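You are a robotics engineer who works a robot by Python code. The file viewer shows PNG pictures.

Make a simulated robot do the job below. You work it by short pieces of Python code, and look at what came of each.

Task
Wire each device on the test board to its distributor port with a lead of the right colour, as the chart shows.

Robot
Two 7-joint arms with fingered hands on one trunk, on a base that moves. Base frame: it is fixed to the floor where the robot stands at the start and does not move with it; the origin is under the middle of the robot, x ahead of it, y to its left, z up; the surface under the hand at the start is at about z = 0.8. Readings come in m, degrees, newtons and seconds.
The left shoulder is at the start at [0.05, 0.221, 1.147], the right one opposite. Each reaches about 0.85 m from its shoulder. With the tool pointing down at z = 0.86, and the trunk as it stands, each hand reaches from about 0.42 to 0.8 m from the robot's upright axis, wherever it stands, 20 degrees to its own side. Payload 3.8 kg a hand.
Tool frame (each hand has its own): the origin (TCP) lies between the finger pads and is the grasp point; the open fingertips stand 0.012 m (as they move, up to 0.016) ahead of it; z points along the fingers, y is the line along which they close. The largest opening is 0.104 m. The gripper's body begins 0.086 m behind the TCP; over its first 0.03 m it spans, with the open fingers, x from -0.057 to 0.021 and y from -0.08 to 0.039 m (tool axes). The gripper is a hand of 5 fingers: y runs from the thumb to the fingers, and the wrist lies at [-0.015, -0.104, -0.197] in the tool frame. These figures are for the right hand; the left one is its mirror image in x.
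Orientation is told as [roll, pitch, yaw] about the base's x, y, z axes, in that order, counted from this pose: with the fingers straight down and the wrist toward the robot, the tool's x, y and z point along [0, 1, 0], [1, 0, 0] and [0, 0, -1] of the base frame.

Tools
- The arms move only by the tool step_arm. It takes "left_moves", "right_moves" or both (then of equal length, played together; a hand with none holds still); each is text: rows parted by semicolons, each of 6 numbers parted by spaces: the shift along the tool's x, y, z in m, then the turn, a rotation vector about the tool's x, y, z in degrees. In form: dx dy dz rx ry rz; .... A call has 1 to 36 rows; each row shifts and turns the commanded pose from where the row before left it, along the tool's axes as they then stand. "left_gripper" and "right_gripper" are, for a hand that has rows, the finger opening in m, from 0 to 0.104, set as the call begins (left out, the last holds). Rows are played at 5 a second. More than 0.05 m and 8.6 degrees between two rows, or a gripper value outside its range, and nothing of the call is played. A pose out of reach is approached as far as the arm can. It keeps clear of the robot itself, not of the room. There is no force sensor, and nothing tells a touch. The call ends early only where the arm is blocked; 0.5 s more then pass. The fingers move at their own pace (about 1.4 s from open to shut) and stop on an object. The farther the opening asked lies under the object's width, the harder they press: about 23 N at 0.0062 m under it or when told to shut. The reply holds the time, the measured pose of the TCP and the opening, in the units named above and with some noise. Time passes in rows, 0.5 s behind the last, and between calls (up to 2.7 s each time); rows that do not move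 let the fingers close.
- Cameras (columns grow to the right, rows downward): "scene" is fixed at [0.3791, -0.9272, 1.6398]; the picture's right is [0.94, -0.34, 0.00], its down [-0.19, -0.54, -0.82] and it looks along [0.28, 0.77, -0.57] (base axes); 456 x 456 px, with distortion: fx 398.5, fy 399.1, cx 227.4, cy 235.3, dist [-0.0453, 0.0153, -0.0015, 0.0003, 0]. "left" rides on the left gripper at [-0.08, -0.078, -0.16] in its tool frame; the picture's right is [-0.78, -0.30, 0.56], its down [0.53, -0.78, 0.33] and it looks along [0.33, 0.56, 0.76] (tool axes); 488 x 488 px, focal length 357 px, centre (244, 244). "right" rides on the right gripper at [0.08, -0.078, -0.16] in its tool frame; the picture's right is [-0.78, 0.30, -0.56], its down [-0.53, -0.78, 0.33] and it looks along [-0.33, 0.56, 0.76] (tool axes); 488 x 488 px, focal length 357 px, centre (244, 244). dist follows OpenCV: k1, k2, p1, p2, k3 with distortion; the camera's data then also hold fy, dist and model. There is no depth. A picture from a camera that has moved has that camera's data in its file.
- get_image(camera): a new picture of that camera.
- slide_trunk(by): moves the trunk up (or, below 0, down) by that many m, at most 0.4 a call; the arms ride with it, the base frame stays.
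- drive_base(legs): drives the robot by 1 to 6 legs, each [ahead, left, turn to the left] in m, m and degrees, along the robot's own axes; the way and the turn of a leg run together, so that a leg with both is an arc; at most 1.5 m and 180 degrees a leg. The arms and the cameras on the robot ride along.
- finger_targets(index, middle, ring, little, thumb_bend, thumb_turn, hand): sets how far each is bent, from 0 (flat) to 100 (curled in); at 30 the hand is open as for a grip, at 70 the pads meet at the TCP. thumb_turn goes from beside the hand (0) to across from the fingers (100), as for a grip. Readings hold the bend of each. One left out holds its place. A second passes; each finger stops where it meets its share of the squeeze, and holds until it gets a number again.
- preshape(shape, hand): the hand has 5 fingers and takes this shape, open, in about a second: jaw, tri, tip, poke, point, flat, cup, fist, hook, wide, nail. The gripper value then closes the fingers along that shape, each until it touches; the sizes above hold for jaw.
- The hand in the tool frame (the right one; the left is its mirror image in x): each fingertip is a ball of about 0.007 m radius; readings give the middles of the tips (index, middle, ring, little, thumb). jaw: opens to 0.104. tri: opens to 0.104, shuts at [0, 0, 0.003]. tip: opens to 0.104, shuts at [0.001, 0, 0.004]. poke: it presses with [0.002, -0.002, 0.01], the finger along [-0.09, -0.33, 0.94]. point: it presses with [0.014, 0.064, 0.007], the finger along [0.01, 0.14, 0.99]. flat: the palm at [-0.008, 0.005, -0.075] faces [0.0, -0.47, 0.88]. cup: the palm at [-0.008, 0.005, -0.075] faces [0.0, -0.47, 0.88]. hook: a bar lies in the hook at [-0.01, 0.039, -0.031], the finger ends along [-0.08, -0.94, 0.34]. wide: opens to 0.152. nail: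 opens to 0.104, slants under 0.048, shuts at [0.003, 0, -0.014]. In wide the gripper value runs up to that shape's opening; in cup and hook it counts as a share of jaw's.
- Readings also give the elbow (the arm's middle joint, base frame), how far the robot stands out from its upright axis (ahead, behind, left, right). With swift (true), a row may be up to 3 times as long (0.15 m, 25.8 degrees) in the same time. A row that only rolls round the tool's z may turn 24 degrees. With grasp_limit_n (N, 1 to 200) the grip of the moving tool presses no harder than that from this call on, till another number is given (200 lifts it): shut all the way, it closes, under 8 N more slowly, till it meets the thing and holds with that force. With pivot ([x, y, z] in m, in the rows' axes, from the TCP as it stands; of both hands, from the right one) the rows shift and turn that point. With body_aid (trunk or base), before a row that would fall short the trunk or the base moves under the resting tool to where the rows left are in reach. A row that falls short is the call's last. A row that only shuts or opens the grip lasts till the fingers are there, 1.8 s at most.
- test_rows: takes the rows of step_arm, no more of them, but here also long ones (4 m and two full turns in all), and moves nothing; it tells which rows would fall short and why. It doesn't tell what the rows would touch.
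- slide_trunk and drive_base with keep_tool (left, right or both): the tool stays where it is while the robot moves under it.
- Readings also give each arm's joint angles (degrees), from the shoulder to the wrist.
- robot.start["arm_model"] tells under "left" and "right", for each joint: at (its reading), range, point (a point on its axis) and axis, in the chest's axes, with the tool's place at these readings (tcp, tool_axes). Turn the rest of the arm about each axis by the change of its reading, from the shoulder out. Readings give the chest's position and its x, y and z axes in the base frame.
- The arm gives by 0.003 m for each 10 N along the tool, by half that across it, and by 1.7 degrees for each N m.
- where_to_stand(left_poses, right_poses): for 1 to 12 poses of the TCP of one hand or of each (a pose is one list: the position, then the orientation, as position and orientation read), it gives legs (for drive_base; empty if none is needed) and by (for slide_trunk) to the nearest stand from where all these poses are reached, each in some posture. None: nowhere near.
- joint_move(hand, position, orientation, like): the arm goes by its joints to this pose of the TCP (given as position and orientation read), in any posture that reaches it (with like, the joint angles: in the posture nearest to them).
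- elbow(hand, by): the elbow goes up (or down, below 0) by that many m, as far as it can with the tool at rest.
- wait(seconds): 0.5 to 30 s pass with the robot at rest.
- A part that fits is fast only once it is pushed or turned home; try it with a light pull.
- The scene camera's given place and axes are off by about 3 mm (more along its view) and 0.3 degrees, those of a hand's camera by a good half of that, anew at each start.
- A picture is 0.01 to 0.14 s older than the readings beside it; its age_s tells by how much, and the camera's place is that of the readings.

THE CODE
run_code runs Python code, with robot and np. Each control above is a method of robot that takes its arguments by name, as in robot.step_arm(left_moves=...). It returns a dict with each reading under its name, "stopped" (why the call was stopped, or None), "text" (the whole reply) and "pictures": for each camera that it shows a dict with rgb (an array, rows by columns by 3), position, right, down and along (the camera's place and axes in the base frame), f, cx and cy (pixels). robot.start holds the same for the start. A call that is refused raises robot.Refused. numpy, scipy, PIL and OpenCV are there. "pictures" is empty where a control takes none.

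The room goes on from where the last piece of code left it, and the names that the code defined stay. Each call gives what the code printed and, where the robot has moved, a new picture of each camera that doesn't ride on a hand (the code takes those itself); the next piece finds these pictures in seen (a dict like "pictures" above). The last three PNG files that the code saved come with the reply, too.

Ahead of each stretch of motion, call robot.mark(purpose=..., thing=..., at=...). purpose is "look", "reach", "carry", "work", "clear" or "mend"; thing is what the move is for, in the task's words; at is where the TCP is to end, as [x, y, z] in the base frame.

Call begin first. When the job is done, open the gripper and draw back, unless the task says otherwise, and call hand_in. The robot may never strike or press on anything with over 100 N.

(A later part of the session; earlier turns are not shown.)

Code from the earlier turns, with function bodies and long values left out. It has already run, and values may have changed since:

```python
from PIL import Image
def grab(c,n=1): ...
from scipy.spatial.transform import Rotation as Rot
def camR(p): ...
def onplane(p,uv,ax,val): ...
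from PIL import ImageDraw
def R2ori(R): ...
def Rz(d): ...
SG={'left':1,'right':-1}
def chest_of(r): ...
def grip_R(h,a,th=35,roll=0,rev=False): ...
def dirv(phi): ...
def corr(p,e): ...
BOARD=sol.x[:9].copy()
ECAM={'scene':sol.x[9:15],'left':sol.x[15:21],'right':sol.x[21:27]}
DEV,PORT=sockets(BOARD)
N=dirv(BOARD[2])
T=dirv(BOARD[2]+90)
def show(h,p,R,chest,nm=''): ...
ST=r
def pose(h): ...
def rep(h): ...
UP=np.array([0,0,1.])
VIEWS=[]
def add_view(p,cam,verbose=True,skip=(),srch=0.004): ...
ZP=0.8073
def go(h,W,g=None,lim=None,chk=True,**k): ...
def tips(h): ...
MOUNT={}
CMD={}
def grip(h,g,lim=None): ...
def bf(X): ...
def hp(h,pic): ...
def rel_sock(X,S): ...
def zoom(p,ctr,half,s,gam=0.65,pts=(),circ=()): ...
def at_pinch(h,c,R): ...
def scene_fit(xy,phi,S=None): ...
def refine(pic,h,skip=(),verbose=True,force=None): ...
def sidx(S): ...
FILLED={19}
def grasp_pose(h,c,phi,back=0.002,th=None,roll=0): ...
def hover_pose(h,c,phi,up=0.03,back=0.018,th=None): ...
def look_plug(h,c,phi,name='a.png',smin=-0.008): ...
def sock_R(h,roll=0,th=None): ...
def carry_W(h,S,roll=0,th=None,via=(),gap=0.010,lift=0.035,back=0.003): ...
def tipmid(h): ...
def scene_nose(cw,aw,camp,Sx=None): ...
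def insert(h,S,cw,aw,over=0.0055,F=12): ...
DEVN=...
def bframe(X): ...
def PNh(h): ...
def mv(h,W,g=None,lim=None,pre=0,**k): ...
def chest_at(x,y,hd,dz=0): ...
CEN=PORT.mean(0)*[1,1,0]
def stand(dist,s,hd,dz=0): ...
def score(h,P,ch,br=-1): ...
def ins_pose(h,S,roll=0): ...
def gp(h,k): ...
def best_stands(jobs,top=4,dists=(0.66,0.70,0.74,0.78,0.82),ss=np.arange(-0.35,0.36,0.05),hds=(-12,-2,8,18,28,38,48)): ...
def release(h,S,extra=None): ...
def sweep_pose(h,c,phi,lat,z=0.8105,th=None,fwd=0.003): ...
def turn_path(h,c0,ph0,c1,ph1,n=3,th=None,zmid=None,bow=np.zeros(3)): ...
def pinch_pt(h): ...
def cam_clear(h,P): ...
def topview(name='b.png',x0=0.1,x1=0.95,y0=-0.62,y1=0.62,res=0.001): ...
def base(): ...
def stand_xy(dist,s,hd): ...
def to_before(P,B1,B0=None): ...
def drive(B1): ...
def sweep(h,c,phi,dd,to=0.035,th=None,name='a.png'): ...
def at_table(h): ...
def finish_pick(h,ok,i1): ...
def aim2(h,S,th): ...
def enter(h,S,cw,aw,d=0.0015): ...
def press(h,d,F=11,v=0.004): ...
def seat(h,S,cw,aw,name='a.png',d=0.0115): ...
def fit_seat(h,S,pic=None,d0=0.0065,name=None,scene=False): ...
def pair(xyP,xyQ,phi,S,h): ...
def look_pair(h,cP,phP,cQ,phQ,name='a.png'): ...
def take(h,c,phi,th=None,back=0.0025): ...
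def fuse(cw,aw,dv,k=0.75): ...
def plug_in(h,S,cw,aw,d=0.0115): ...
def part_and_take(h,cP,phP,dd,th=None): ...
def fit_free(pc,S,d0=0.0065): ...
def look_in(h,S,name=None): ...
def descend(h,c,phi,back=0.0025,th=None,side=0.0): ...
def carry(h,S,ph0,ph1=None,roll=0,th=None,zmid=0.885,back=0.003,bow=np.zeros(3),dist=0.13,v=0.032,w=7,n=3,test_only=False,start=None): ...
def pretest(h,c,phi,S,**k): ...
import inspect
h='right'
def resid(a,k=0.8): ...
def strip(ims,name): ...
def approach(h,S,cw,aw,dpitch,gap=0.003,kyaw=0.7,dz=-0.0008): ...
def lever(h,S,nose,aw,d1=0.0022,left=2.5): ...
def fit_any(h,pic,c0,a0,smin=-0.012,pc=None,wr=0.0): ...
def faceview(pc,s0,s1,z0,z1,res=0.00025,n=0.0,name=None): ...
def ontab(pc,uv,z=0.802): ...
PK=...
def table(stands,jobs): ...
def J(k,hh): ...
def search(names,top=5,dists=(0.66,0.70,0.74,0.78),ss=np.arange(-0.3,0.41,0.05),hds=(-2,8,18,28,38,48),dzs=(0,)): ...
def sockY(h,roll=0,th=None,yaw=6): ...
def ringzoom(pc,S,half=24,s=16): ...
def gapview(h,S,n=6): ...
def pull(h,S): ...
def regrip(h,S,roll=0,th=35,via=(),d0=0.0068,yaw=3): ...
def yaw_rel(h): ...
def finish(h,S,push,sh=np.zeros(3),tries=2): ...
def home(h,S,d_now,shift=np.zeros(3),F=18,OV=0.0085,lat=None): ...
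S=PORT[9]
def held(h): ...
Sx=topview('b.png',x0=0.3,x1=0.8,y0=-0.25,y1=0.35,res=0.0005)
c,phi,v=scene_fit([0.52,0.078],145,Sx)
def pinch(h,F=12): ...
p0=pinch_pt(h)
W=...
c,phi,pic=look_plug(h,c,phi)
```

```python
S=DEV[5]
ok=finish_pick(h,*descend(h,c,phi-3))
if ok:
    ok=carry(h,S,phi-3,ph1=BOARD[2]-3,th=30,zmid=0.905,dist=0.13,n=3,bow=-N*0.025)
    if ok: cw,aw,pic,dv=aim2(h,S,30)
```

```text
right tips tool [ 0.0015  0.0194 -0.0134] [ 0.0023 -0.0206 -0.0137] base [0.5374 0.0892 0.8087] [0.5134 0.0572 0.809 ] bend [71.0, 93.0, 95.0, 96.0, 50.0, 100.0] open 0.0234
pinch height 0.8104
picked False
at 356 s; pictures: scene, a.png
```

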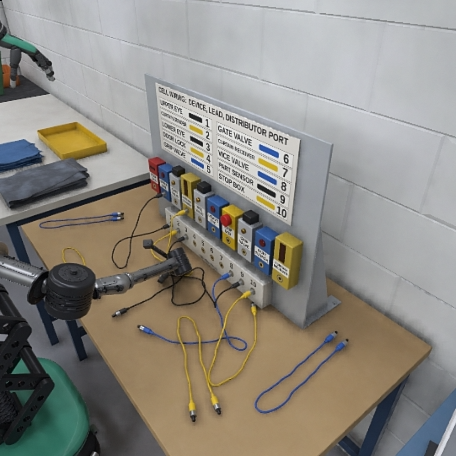

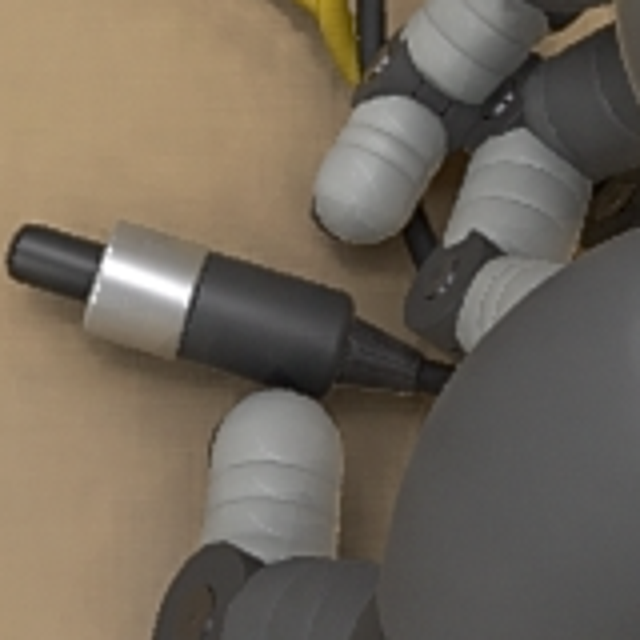

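```python
c,phi,pic=look_plug(h,c,phi,name='b.png')
p,R=hp(h,pic);print('pinch rel plug along',((p+R@PNh(h))-c)@dirv(phi)*1e3, 'cmd',(pinch_pt(h)-c)@dirv(phi)*1e3)
G=grasp_pose(h,c,phi-3,back=0.0035,th=26.5);print(np.round((G[0]+G[1]@PNh(h)-pinch_pt(h))*1e3,1))
mv(h,[(G[0]+UP*0.002,G[1]),G],v=0.005,w=3,blend=0.001,ramp=1)
ok,i1=at_table(h);strip([i1],'a.png')
```

```text
plug [0.5189 0.0757 0.8073] 145.8 cost 4.2 moved [-2.7  2.5  0. ] -0.9 cmd-hand [-1.3 -1.2 -3.6]
pinch rel plug along -6.822183616851003 cmd -6.521764498321601
[-3.2  0.7 -0. ]
right tips tool [ 0.0015  0.0194 -0.0134] [ 0.0023 -0.0197 -0.0155] base [0.5342 0.09   0.8078] [0.5106 0.0588 0.8097] bend [71.0, 93.0, 95.0, 96.0, 50.0, 100.0] open 0.0234
pinch height 0.8091
at 357 s; pictures: scene, b.png, a.png
```

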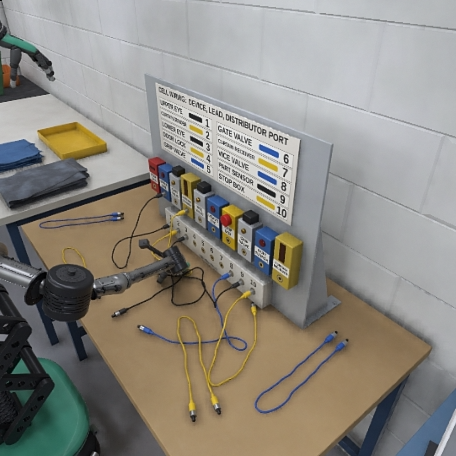

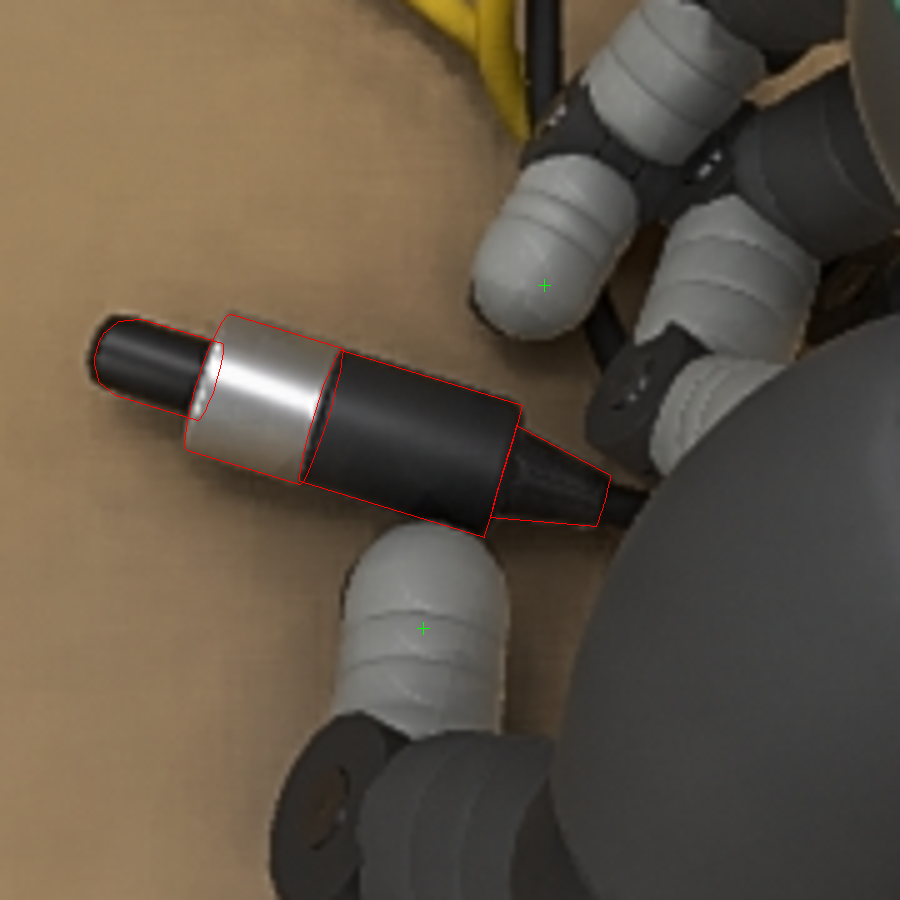

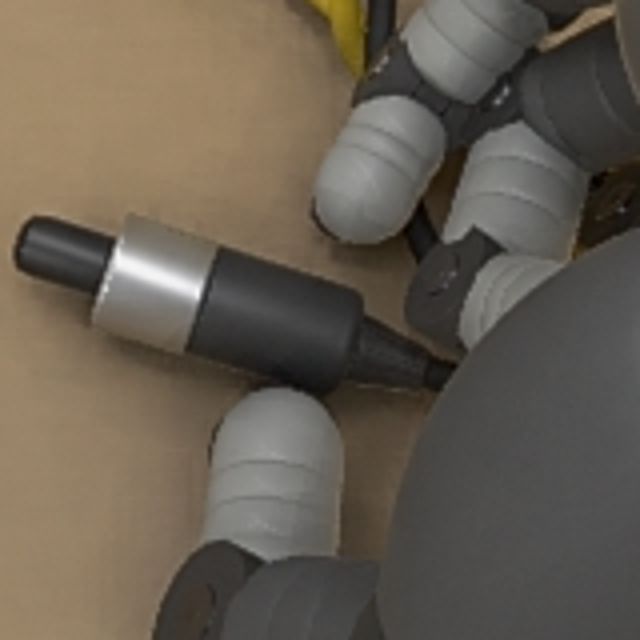

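```python
c,phi,pic=look_plug(h,c,phi,name='b.png')
p,R=hp(h,pic);al=((p+R@PNh(h))-c)@dirv(phi);print('along',al*1e3)
G=grasp_pose(h,c,phi-2,back=0.0018,th=26.5);p0,R0=CMD[h]
mv(h,[(p0+UP*0.0065,R0),(G[0]+UP*0.0065,G[1]),G],v=0.006,w=3,blend=0.002,ramp=1)
ok,i1=at_table(h);c,phi,pic=look_plug(h,c,phi,name='b.png');p,R=hp(h,pic);al=((p+R@PNh(h))-c)@dirv(phi);print('along',al*1e3);strip([i1],'a.png')
```

```text
plug [0.5166 0.0754 0.8073] 144.8 cost 4.1 moved [-1.1  0.9  0. ] -1.0 cmd-hand [-1.1 -0.9 -2. ]
along -5.834237153429517
right tips tool [ 0.0015  0.0194 -0.0134] [ 0.0019 -0.0206 -0.0166] base [0.5303 0.091  0.8075] [0.507  0.0585 0.8103] bend [72.0, 93.0, 95.0, 96.0, 50.0, 100.0] open 0.0241
pinch height 0.8089
plug [0.515  0.0758 0.8073] 145.0 cost 4.2 moved [-0.4  1.3  0. ] 0.2 cmd-hand [-0.7 -0.5 -1.7]
along -3.4981515808962027
at 358 s; pictures: scene, b.png, a.png
```

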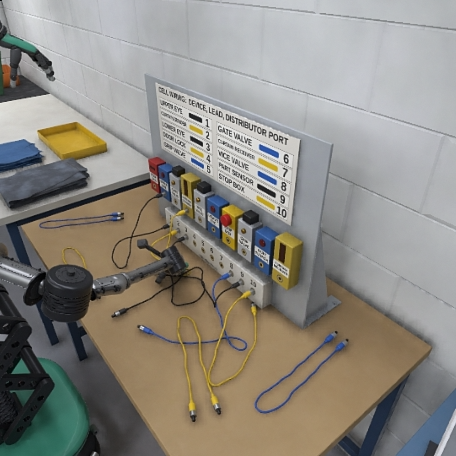

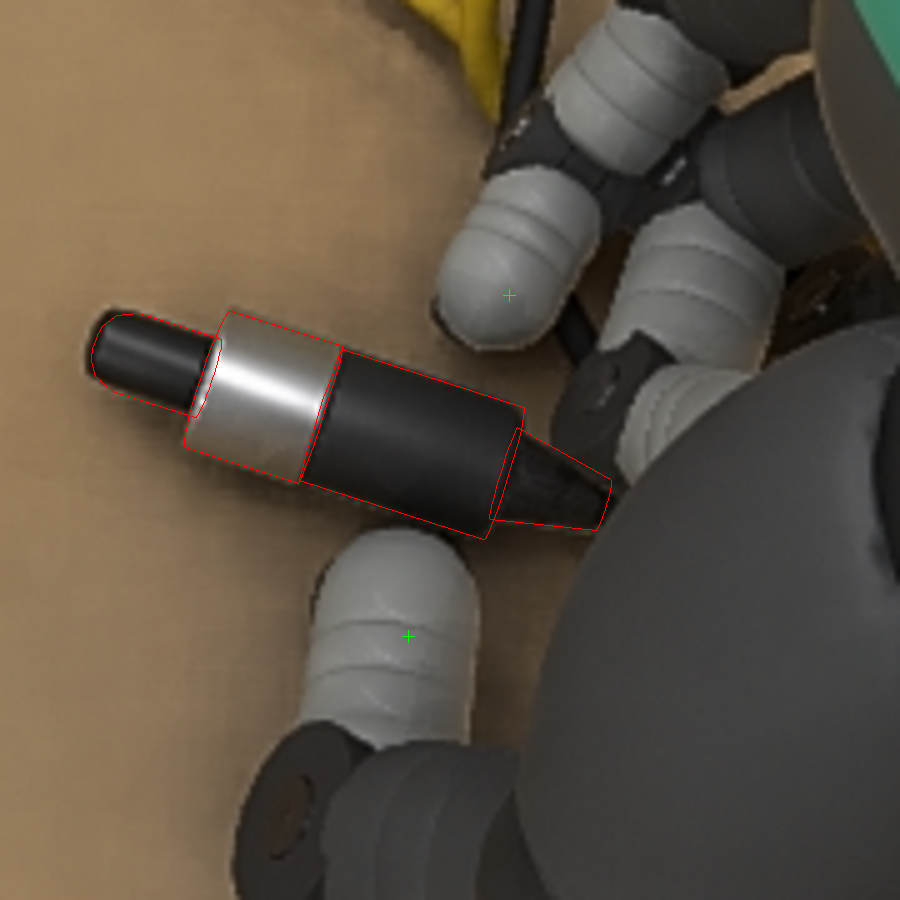

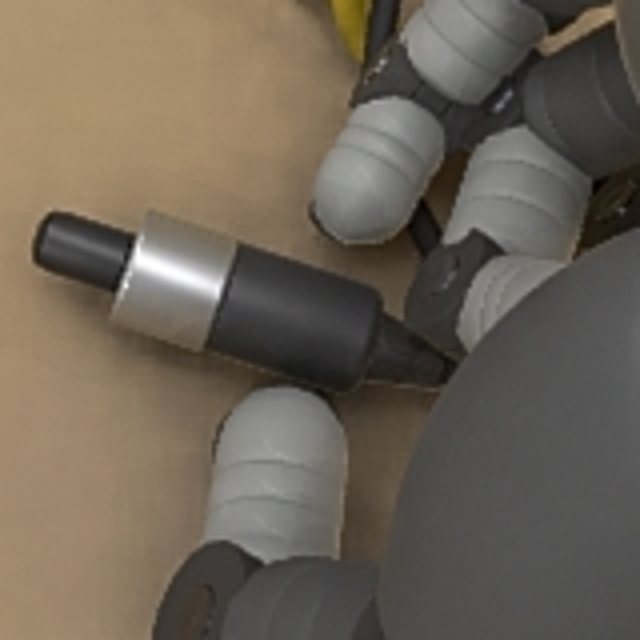

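```python
ok=finish_pick(h,True,i1)
if ok:
    ok=carry(h,S,phi-2,th=26.5,zmid=0.905,dist=0.13,n=3,bow=-N*0.025)
    if ok: cw,aw,pic,dv=aim2(h,S,26.5)
```

```text
right tips tool [ 0.0024  0.014  -0.0154] [ 0.0024 -0.0108 -0.017 ] base [0.5269 0.0879 0.8097] [0.5124 0.0677 0.8109] bend [74.0, 98.0, 100.0, 100.0, 50.0, 100.0] open 0.0136
picked True
test right 24 every row is in reach
err [ 0.   2.  -0.6] 0.29
right p [0.6418, 0.0262, 0.9499] o [26.4, -0.1, -71.4] open 0.0097 q [92.3, 47.1, -85.9, 83.1, 42.1, -96.2, 136.8] elbow [0.3167, -0.1702, 1.1296] t 365.1
right tips tool [ 0.0027  0.0116 -0.014 ] [ 0.0029 -0.0108 -0.0159] base [0.6419 0.014  0.9637] [0.6341 0.035  0.9654] bend [74.0, 100.0, 100.0, 100.0, 50.0, 100.0] open 0.0097
sockets [4, 5, 14, 15] cam fix [ 0.1 -0.2  0.1  0.4 -0.2  0.2] res [[0.1, -0.2], [-0.1, 0.0], [-0.0, 0.2], [0.1, -0.0]]
in hand: along,lat,up,pitch,yaw [ 2.98  0.46  0.02 -2.45  2.59] cost 8.15 nose tool [0.0366 0.002  0.0004]
target seen True nose rel (n,left,up) [-9.  -0.5  1.2] axis left,up [-2.3  2.4] hand-cmd [ 1.2  2.2 -0.4]
scene: blob off px [0.76 0.86] -> along ray mm 3.44 J 0.32
at 365 s; pictures: scene, a.png, c.png
```

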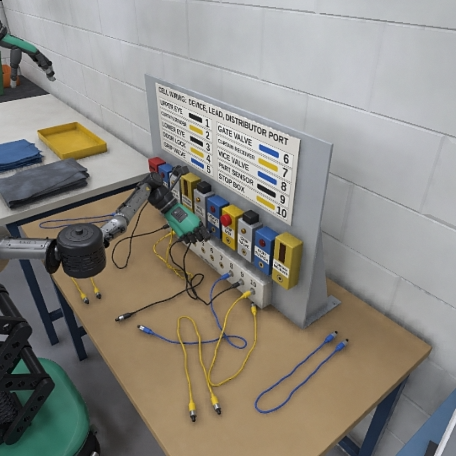

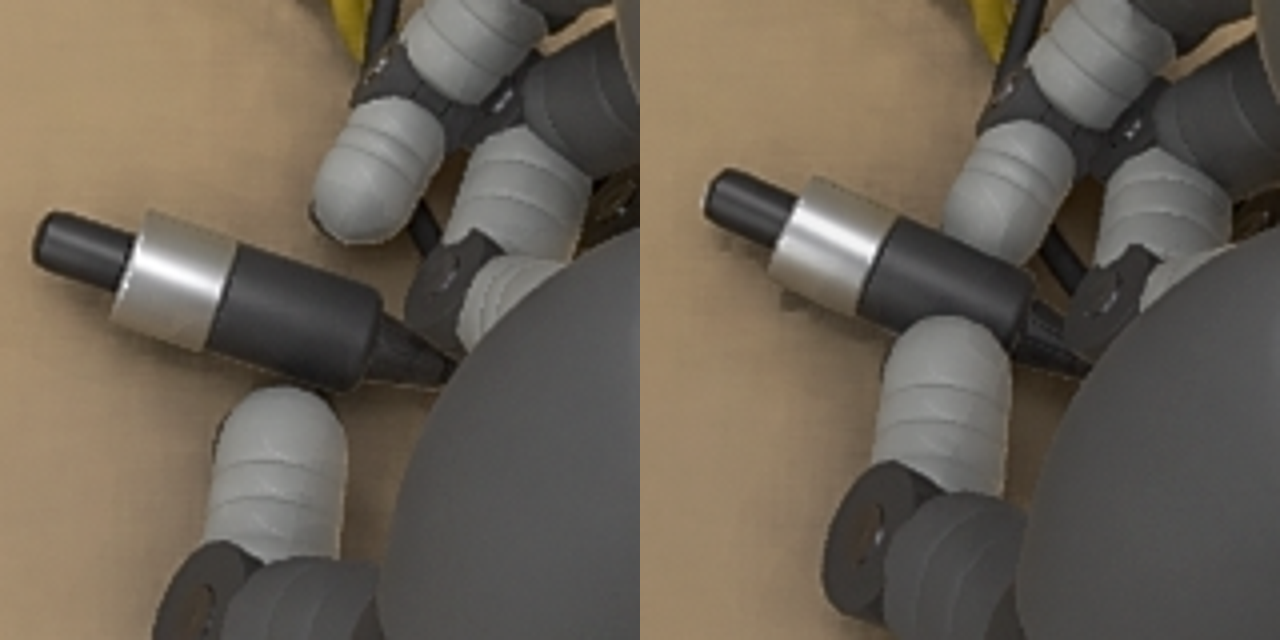

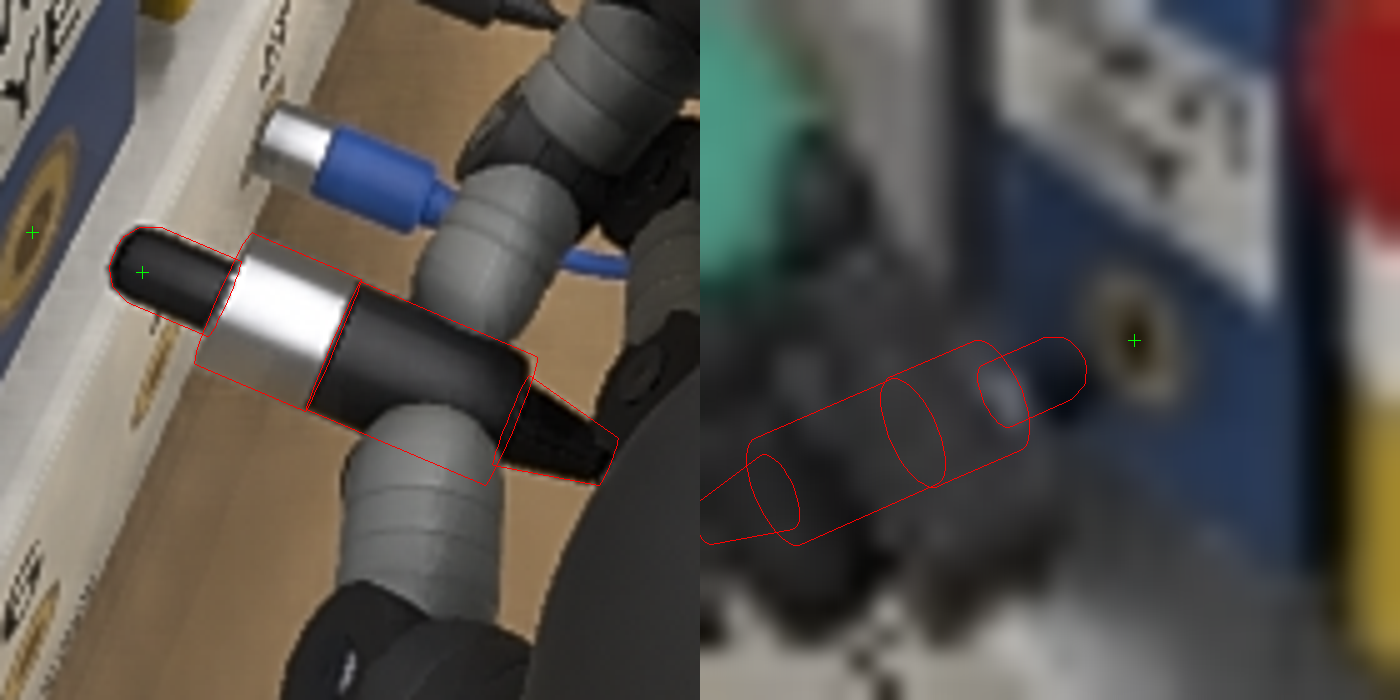

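```python
def enter(h,S,cw,aw,d=0.0015,kp=0.7):
    robot.mark(purpose='work',thing='plug into '+('port %d'%(sidx(S)-9) if sidx(S)>9 else DEVN[sidx(S)].lower()),at=(S-N*0.03).tolist())
    p,R=CMD[h];nose=cw+aw*0.034;yaw=np.degrees(np.arctan2(aw@T,aw@N));pit=np.degrees(np.arcsin(aw[2]));l0=yaw_rel(h)
    l1=np.clip(l0-SG[h]*yaw*0.8,0.5,5.5)
    if abs(yaw+SG[h]*(l1-l0))>4.5: l1=l0-SG[h]*(yaw-np.sign(yaw)*4.5)
    for k in np.arange(kp,-0.01,-0.1):
        dR=Rot.from_rotvec(T*np.radians(pit*k)).as_matrix()@Rz(SG[h]*(l1-l0))
        f=lambda d,dR=dR:(S+N*d+dR@(p-nose),dR@R)
        cc_=cam_clear(h,f(0.013));need=0.024 if abs(cc_[1]-0.108)<0.036 else 0.012
        if sidx(S)<10 or -cc_[0]>=need or pit<=0:break
    a2=dR@aw;print('pitch share',round(k,1),'lead',round(l1,1),'axis after',np.round(np.degrees([a2@T,a2[2]]),1),'camera at seat',cc_)
    gap=-(nose-S)@N
    mv(h,[f(-min(gap*0.5,0.004)),f(d)],v=0.005,blend=0.003,ramp=1)
    im=look_in(h,S);c,a,dd=fit_seat(h,S,d0=0.0015)
    Sc=corr(grab('scene',12),ECAM['scene']);s=-(S-CEN)@T;pic=grab(h,3);pc,o=refine(pic,h,skip=FILLED|{sidx(S)},verbose=False)
    fv=faceview(Sc,s-0.03,s+0.02,S[2]-0.025,S[2]+0.02,res=0.0001);dr=ImageDraw.Draw(fv);dr.ellipse([300-42,200-42,300+42,200+42],outline=(0,255,0))
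    strip([im,zoom(pc,S,25,9,gam=0.6,pts=[S]),fv],'a.png');return a2,dd
def home(h,S,d_now,shift=np.zeros(3),F=18,OV=0.0105,lat=None,lead=None):
    p,R=CMD[h];ts=-T*SG[h];yr=yaw_rel(h);lead=max(yr,2.5) if lead is None else lead;lat=np.clip(4.2-0.75*lead,-2,4.5)*1e-3 if lat is None else lat
    c0=pinch_pt(h);R2=Rz(SG[h]*(lead-yr))@R
    dl=ts*(lat-(c0-S)@ts);d0=ts*(0.0008-(c0-S)@ts);up=UP*shift[2];print('thumb lead',round(yr,1),'->',round(lead,1),'lateral step',round(dl@ts*1e3,1),'up',round(up[2]*1e3,1))
    a1=max(0.0062-d_now,0.001)
    mv(h,[at_pinch(h,c0+up*0.6+d0*0.8+N*a1,R2),at_pinch(h,c0+up+dl*0.9+N*(a1+0.006),R2),at_pinch(h,c0+up+dl+N*(0.0112-d_now+OV),R2)],g=0.0,lim=F,pre=1,v=0.0035,w=3,ramp=1,blend=0.001)
    return finish(h,S,0,tries=3)
cw,aw=fuse(cw,aw,dv*0.7)
a2,d=enter(h,S,cw,aw)
```

```text
pitch share 0.7 lead 0.5 axis after [-3.8  0.1] camera at seat [-0.0051 -0.0369  1.1371]
lag -0.7 tipmid [-36.    4.   -0.5] open 0.009 depth 2.2 yaw,pitch [ 2.4 16.2] lat 1.4 cost 12.1 tipmid-centre [-5.4  3.8  8.2] nsock 2
at 366 s; pictures: scene, a.png
```

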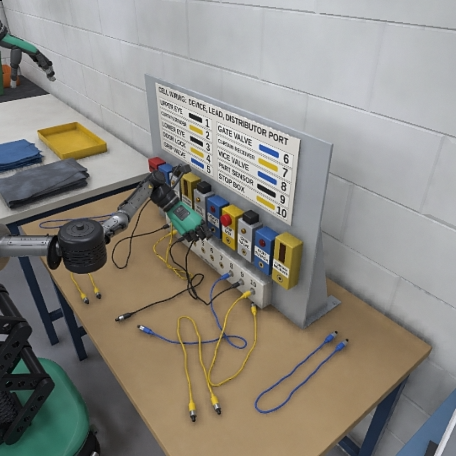

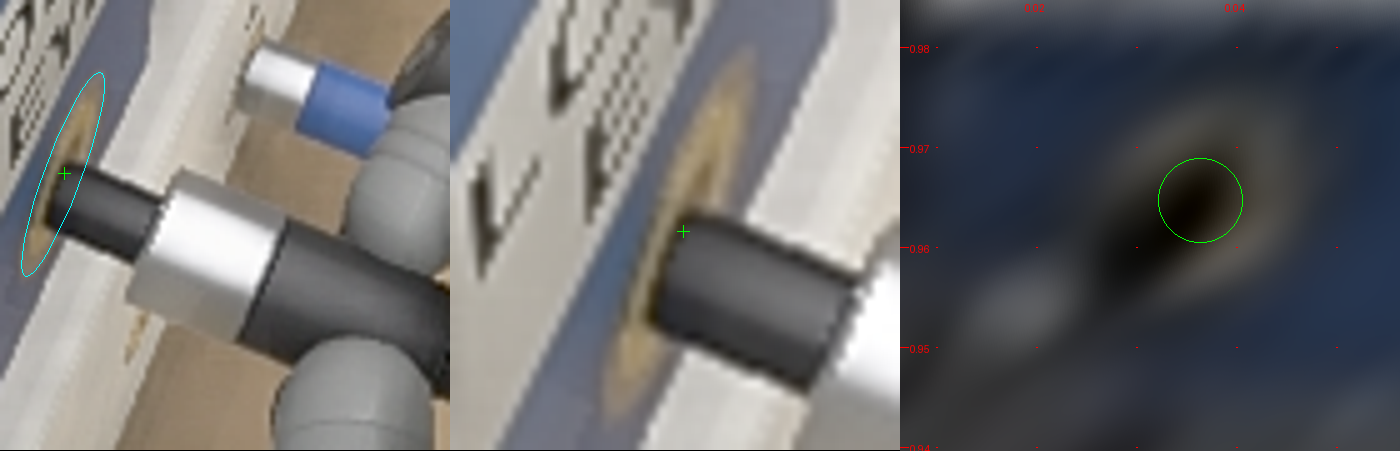

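```python
def check_mouth(h,S):
    im=look_in(h,S);c,a,dd=fit_seat(h,S,d0=0.0015)
    Sc=corr(grab('scene',12),ECAM['scene']);s=-(S-CEN)@T;pic=grab(h,3);pc,o=refine(pic,h,skip=FILLED|{sidx(S)},verbose=False)
    fv=faceview(Sc,s-0.03,s+0.02,S[2]-0.025,S[2]+0.02,res=0.0001);dr=ImageDraw.Draw(fv);dr.ellipse([300-42,200-42,300+42,200+42],outline=(0,255,0))
    strip([im,zoom(pc,S,25,9,gam=0.6,pts=[S]),fv],'a.png');print('cmd pinch',rel_sock(pinch_pt(h),S));return c,a,dd
print('cmd pinch',rel_sock(pinch_pt(h),S))
p,R=CMD[h];sh=-T*0.0021+UP*0.0009
mv(h,[(p+sh*0.8-N*0.001,R),(p+sh+N*0.0008,R)],v=0.002,ramp=1,blend=0.0005)
c,a,d=check_mouth(h,S)
```

```text
cmd pinch [-36.7   1.6   0.6]
lag -0.2 tipmid [-36.1   1.5   1. ] open 0.009 depth 1.9 yaw,pitch [1.3 8. ] lat -0.3 cost 11.8 tipmid-centre [-4.4  2.5  5.4] nsock 2
cmd pinch [-35.9  -0.5   1.5]
at 368 s; pictures: scene, a.png
```

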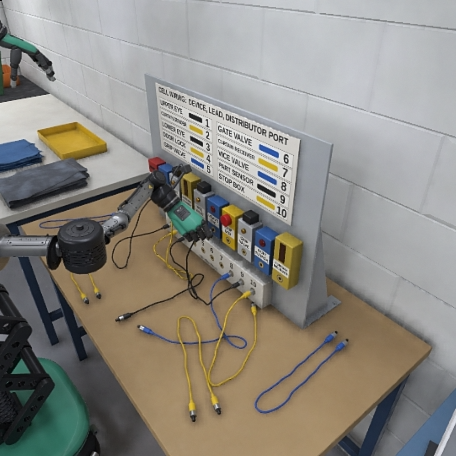

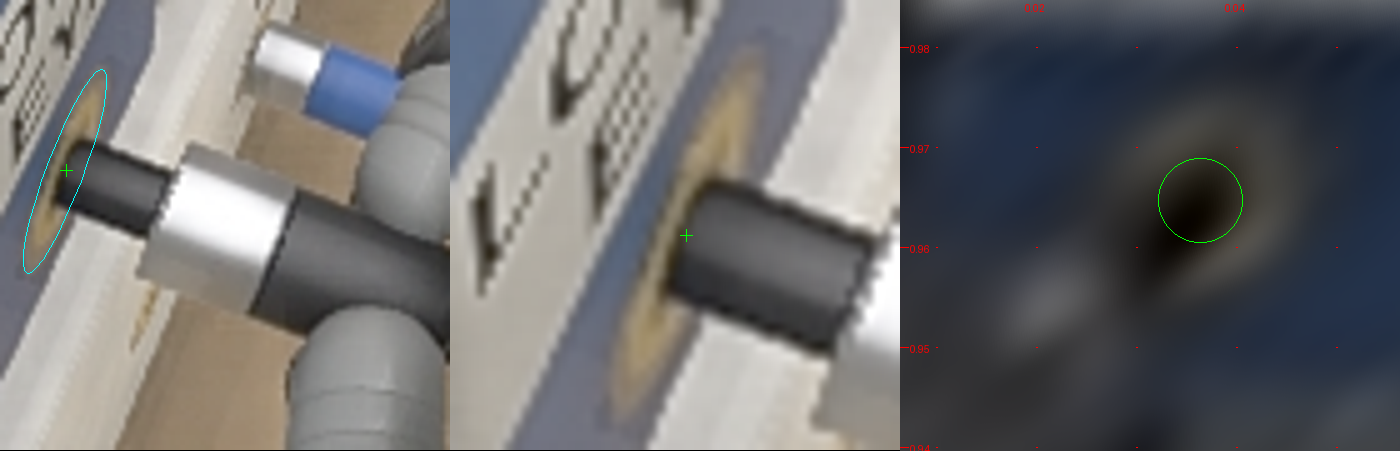

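```python
ok=home(h,S,0.0017,UP*0.0012)
```

```text
thumb lead 0.5 -> 2.5 lateral step 2.8 up 1.2
no sockets seen
lag 4.6 tipmid [-20.8   2.4   3.2] open 0.0088 no sockets seen
depth 11.6 yaw,pitch [-0.1  2.6] lat -0.4 cost 9.6 tipmid-centre [1.6 2.7 4.3] nsock 0
   cmd pinch [-15.9   2.3   2.7] index ahead 4.2
no sockets seen
lag -1.8 tipmid [-24.7   3.4   1.7] open 0.0095 no sockets seen
depth 11.0 yaw,pitch [-3.4  4.5] lat 0.3 cost 10.7 tipmid-centre [-1.8  1.8  3.5] nsock 0
HOME camera [-0.0024 -0.0381  1.1381]
at 371 s; pictures: scene, a.png
```

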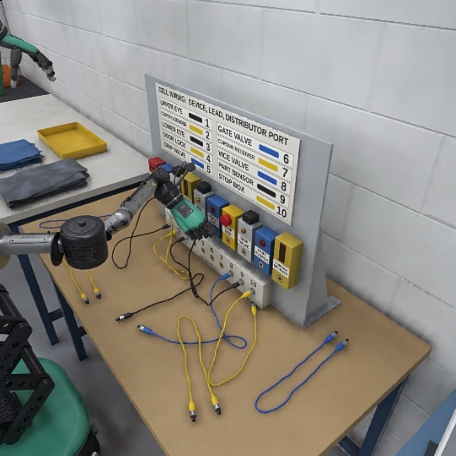

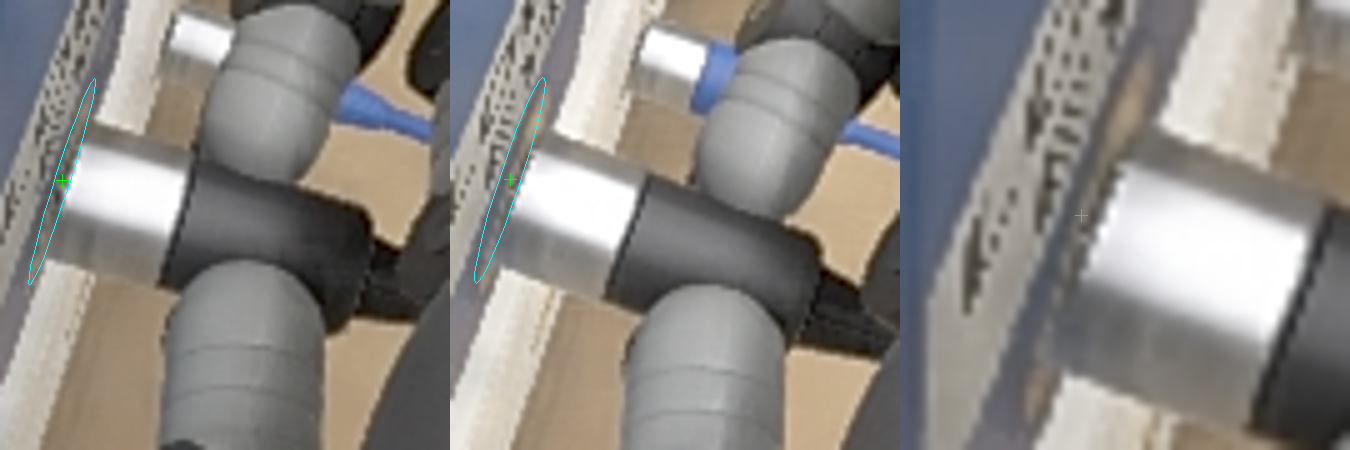

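```python
pic=grab(h,8);pc=corr(pic,ECAM[h]);strip([zoom(pc,S-N*0.002,28,16,gam=0.8)],'a.png');print(rel_sock(pc['position'],S))
Sx=topview('b.png',x0=0.15,x1=0.98,y0=-0.52,y1=0.58,res=0.0008)
```

```text
[-18.   80.1 166.6]
at 371 s; pictures: a.png, b.png
```

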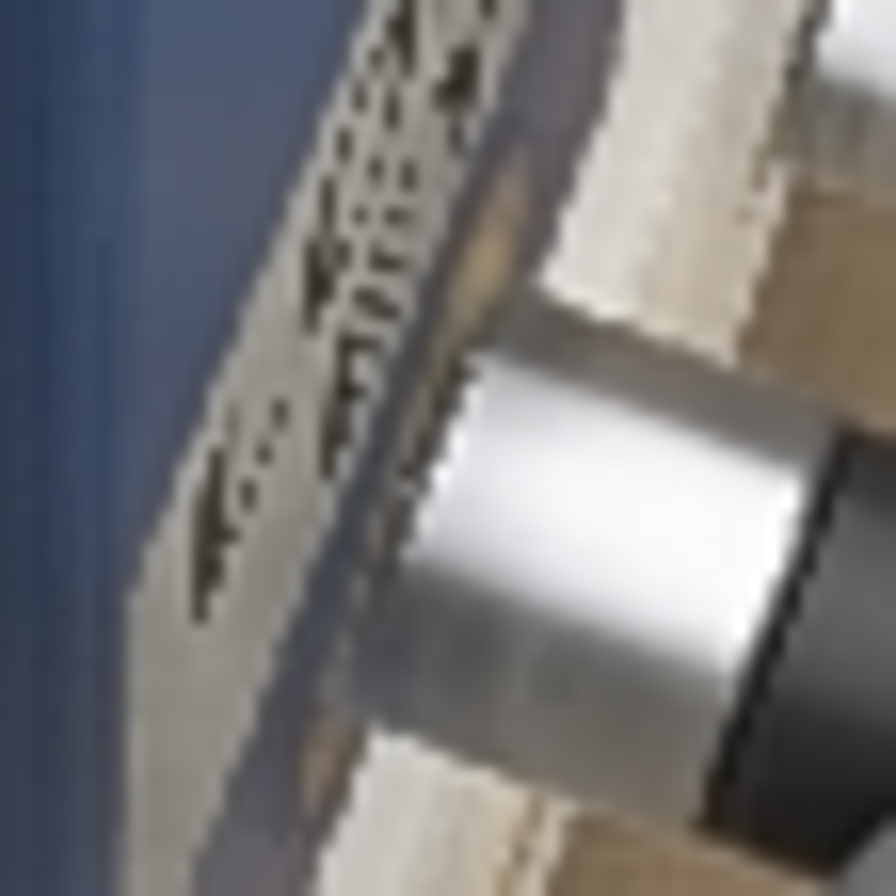

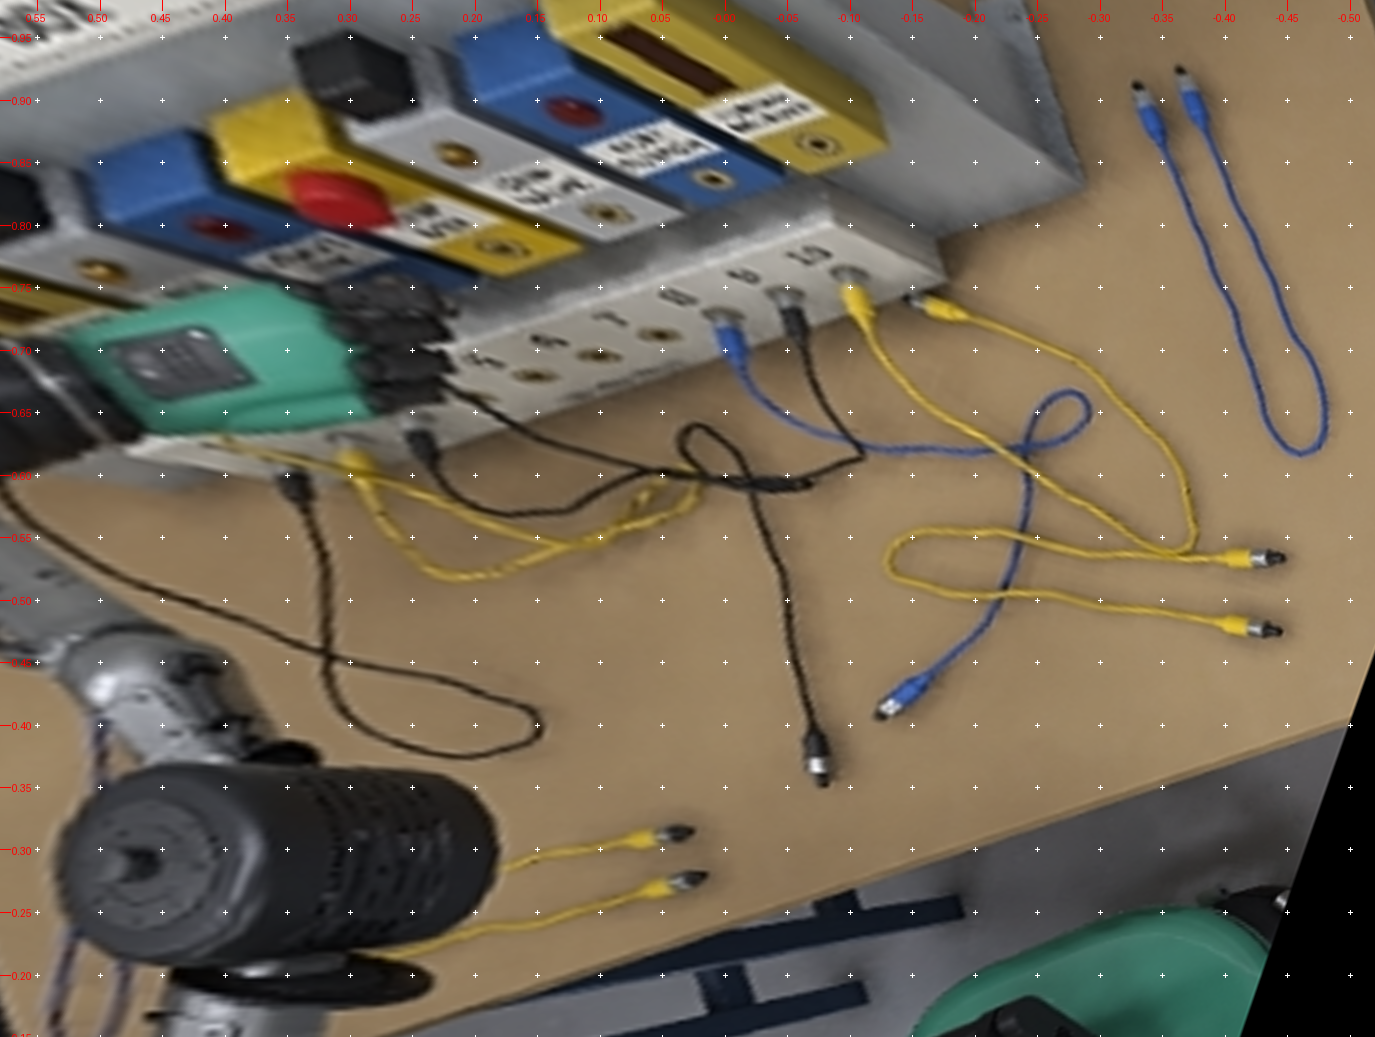

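```python
PK['Y2']=((0.268,0.048),-75);PK['Y2b']=((0.32,0.06),-75)
_J=J
def J(k,hh):
    if k in PK: return (hh,grasp_pose(hh,np.r_[PK[k][0],ZP],PK[k][1]))
    S_=(PORT if k[0]=='P' else DEV)[int(k[1:])-1];return (hh,at_pinch(hh,S_-N*0.03,sockY(hh,0,35 if k in('P6','P7') else 30,3)))
search(['B1 l','P6 l','D3 l','Y2 l','Y2b l','P4 l','D1 l','Y3 l','P7 l'],top=8,dzs=(0,),dists=(0.66,0.68,0.70,0.72,0.74),ss=np.arange(0.05,0.33,0.025),hds=(-2,3,8,13,18,23))
search(['B1 l','P6 l','D3 l','Y2 l','Y2b l','P4 l','D1 l','Y3 l','P7 l'],top=4,dzs=(0.05,),dists=(0.66,0.68,0.70,0.72,0.74),ss=np.arange(0.05,0.33,0.025),hds=(-2,3,8,13,18,23))
Sc=corr(Sx,ECAM['scene'])
for uv in [(432,348),(325,456),(20,232),(165,456)]:
    X=onplane(Sc,np.array([uv],float),2,0.8)[0];print(uv,X,'n',round((X-CEN)@N,3),'s',round(-(X-CEN)@T,3))
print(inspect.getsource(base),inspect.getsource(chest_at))
```

```text
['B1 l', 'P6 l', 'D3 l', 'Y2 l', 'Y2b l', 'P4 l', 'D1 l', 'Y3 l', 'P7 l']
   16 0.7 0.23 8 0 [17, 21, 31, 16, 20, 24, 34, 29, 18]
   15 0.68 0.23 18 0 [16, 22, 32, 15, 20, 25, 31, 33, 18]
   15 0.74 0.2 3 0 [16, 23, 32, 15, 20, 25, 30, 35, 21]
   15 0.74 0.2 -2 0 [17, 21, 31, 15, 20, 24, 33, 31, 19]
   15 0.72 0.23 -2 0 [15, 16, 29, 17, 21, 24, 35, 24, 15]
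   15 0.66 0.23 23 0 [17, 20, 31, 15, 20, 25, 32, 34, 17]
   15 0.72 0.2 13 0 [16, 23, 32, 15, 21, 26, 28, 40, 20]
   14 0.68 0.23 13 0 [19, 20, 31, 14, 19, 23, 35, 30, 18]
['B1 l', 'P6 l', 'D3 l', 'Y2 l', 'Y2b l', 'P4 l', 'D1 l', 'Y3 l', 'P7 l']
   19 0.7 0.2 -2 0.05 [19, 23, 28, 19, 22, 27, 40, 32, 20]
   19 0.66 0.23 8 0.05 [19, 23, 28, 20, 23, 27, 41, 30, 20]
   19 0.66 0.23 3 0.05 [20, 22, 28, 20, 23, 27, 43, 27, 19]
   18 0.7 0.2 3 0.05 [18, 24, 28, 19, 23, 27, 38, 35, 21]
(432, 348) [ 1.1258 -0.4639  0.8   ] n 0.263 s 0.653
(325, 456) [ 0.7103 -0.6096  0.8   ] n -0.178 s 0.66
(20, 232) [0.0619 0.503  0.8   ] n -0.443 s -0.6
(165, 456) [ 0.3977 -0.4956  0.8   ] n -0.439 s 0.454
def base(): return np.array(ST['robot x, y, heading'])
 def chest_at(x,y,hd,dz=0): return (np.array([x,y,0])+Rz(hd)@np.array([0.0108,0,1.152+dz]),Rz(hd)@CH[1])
at 371 s; pictures: none, as the robot has not moved
```

```python
b=base();Mb=Rz(b[2]);park=np.r_[b[:2],0]+Mb@np.array([0.43,-0.53,1.05])
Rp=grip_R(h,dirv(b[2]-12),th=29.5)
release(h,S)
robot.mark(purpose='clear',thing='right hand out of the way',at=park.tolist())
p,R=CMD[h]
go(h,[(p-N*0.07+UP*0.03,R),(park,Rp)],g=0.03,v=0.045,blend=0.06)
B1=stand_xy(0.71,0.21,14)
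robot.mark(purpose='reach',thing='yellow lead for port 4 and door lock',at=[0.268,0.048,0.81])
drive(B1);rep('left');rep('right')
Sx=topview('b.png',x0=0.15,x1=0.98,y0=-0.52,y1=0.58,res=0.0008)
```

```text
test right 9 every row is in reach
err [ 1.7  2.3 -0.9] 0.22
right p [0.5131, -0.2156, 1.0491] o [29.3, 0.0, -79.2] open 0.029 q [97.5, 97.5, -76.8, 121.4, 50.1, -99.7, 127.9] elbow [0.1445, -0.3503, 1.1501] t 375.7
base [ 0.0558 -0.3367 14.3   ] wanted [ 0.0633 -0.3498 14.    ] t 379.4
left p [0.4444, -0.0568, 1.3468] o [0.0, 0.0, 14.2] open 0.1036 q [133.9, 39.7, -63.6, 86.3, 87.2, -115.4, 45.8] elbow [0.1926, 0.0937, 1.2958] t 379.4
right p [0.6084, -0.7493, 1.0485] o [29.4, 0.0, -87.8] open 0.029 q [97.5, 97.4, -76.9, 121.4, 50.0, -99.8, 128.0] elbow [0.2255, -0.8288, 1.1538] t 379.4
at 379 s; pictures: scene, b.png
```

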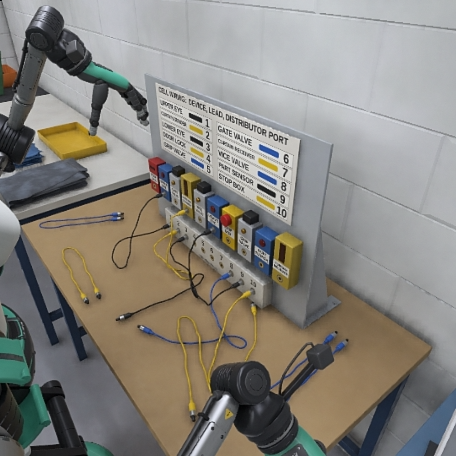

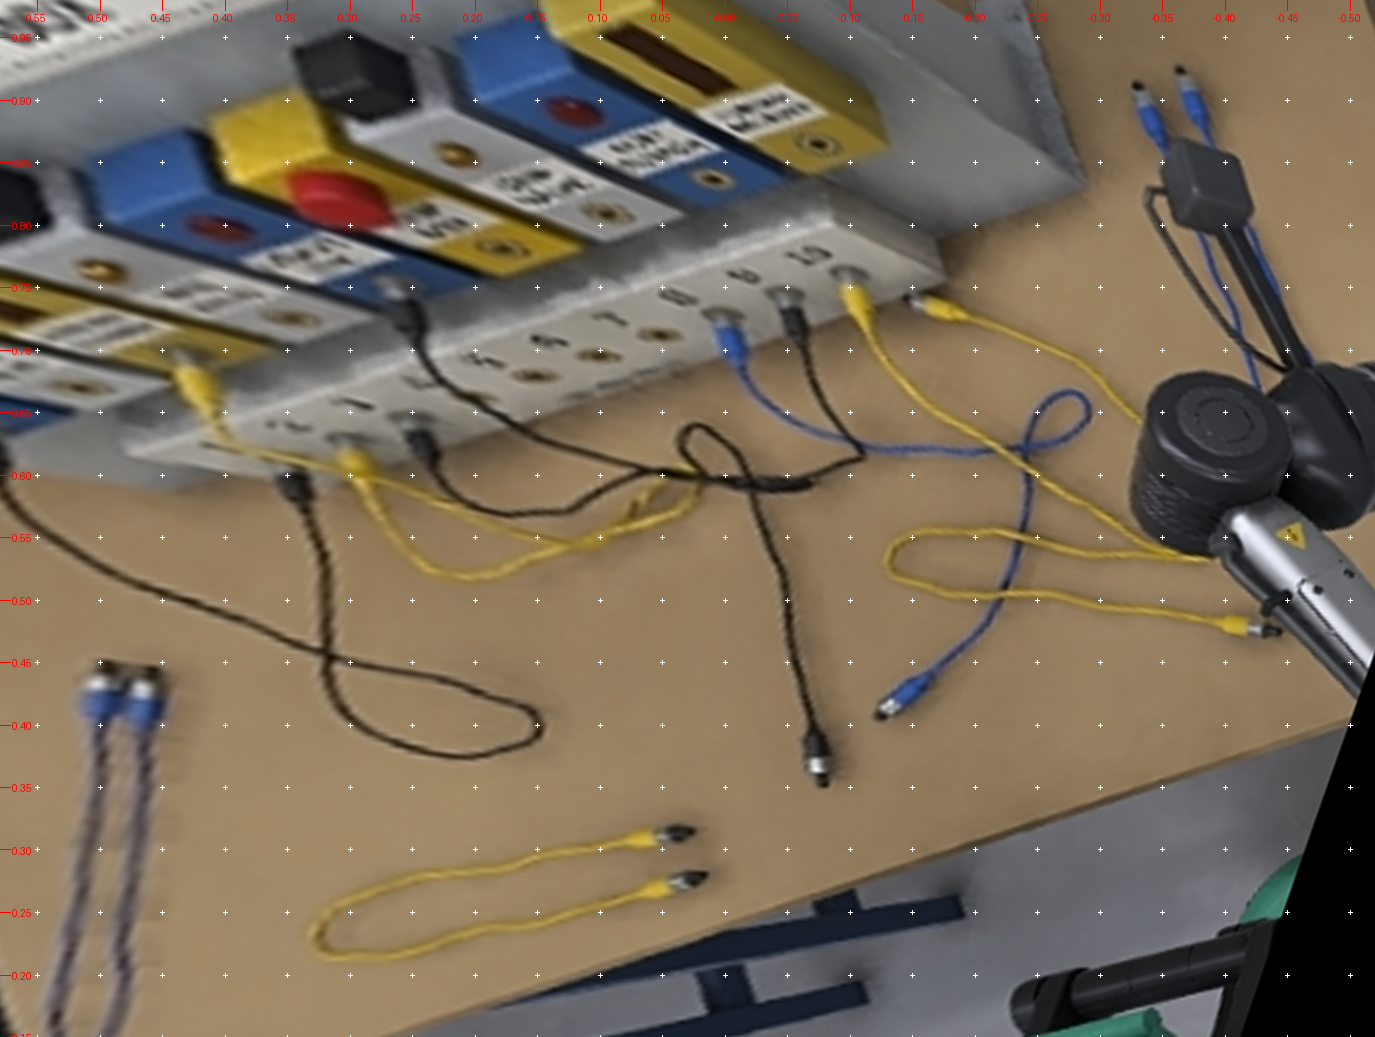

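```python
h='left'
MS={'left':[(MOUNT['left'][0].copy(),MOUNT['left'][1].copy())]}
_lastms=[None]
def learn_mount(h,pic):
    if h not in MS or _lastms[0]==ST['clock']:return
    _lastms[0]=ST['clock'];p,R=pose(h);MS[h].append((R.T@(pic['position']-p),camR(pic)@R))
    M=np.mean([m for _,m in MS[h]],0);U_,_,V=np.linalg.svd(M);MOUNT[h]=(np.mean([t for t,_ in MS[h]],0),U_@V)
    print('mount sample',np.round(MS[h][-1][0]*1e3,1),'mean',np.round(MOUNT[h][0]*1e3,1),len(MS[h]))
pl=grab('left',5);learn_mount('left',pl);Image.fromarray(pl['rgb']).resize((976,976),Image.BICUBIC).save('a.png')
o=add_view(pl,'left',skip=FILLED);print(len(VIEWS),[v['cam'] for v in VIEWS].count('left'))
cP,phP,cQ,phQ,dd=pair((0.268,0.048),(0.305,0.056),-75,Sx,'left')
ch=chest_of(ST);Pw=sweep_pose(h,cP,phP,dd/2,z=0.85);show(h,*Pw,ch,'Y2');show(h,*ins_pose(h,PORT[3]),ch,'P4');print(CMD[h][0],R2ori(CMD[h][1]),R2ori(Pw[1]))
```

```text
mount sample [ -82.9  -78.6 -161.6] mean [ -81.6  -78.1 -161.4] 2
D1 [ 0.33 -0.8 ] 0 1.0 False | D3 [-0.84  2.14] 65 7.7 True | D5 [-0.62  1.76] 73 7.7 True | D7 [-0.15  1.36] 76 3.1 True | D8 [-0.05  1.12] 82 7.0 True | D9 [-0.08  0.93] 76 5.7 True | D10 [0.19 0.7 ] 77 5.3 True | P4 [-0.26  2.02] 49 7.5 True | P5 [-0.04  1.97] 47 3.3 True | P6 [-0.38  1.96] 49 8.2 False | P7 [-0.05  1.7 ] 49 4.6 True | 
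22 2
[0.2705 0.0479 0.8073] -73.1 3.0 [0.3095 0.06   0.8073] -80.6 3.0 spacing 0.0409
Y2 left:
P4 left: | br+1 psi -9..129 [  69   35  -68   72 -159   91  -42] ez 1.03 | br-1 psi -9..129 [ 58  29 -48  72   5 -93 129] ez 0.99
[ 0.4431 -0.0566  1.348 ] [ 0.   0.  14.2] [-29.5      4.      16.9234]
at 379 s; pictures: a.png
```

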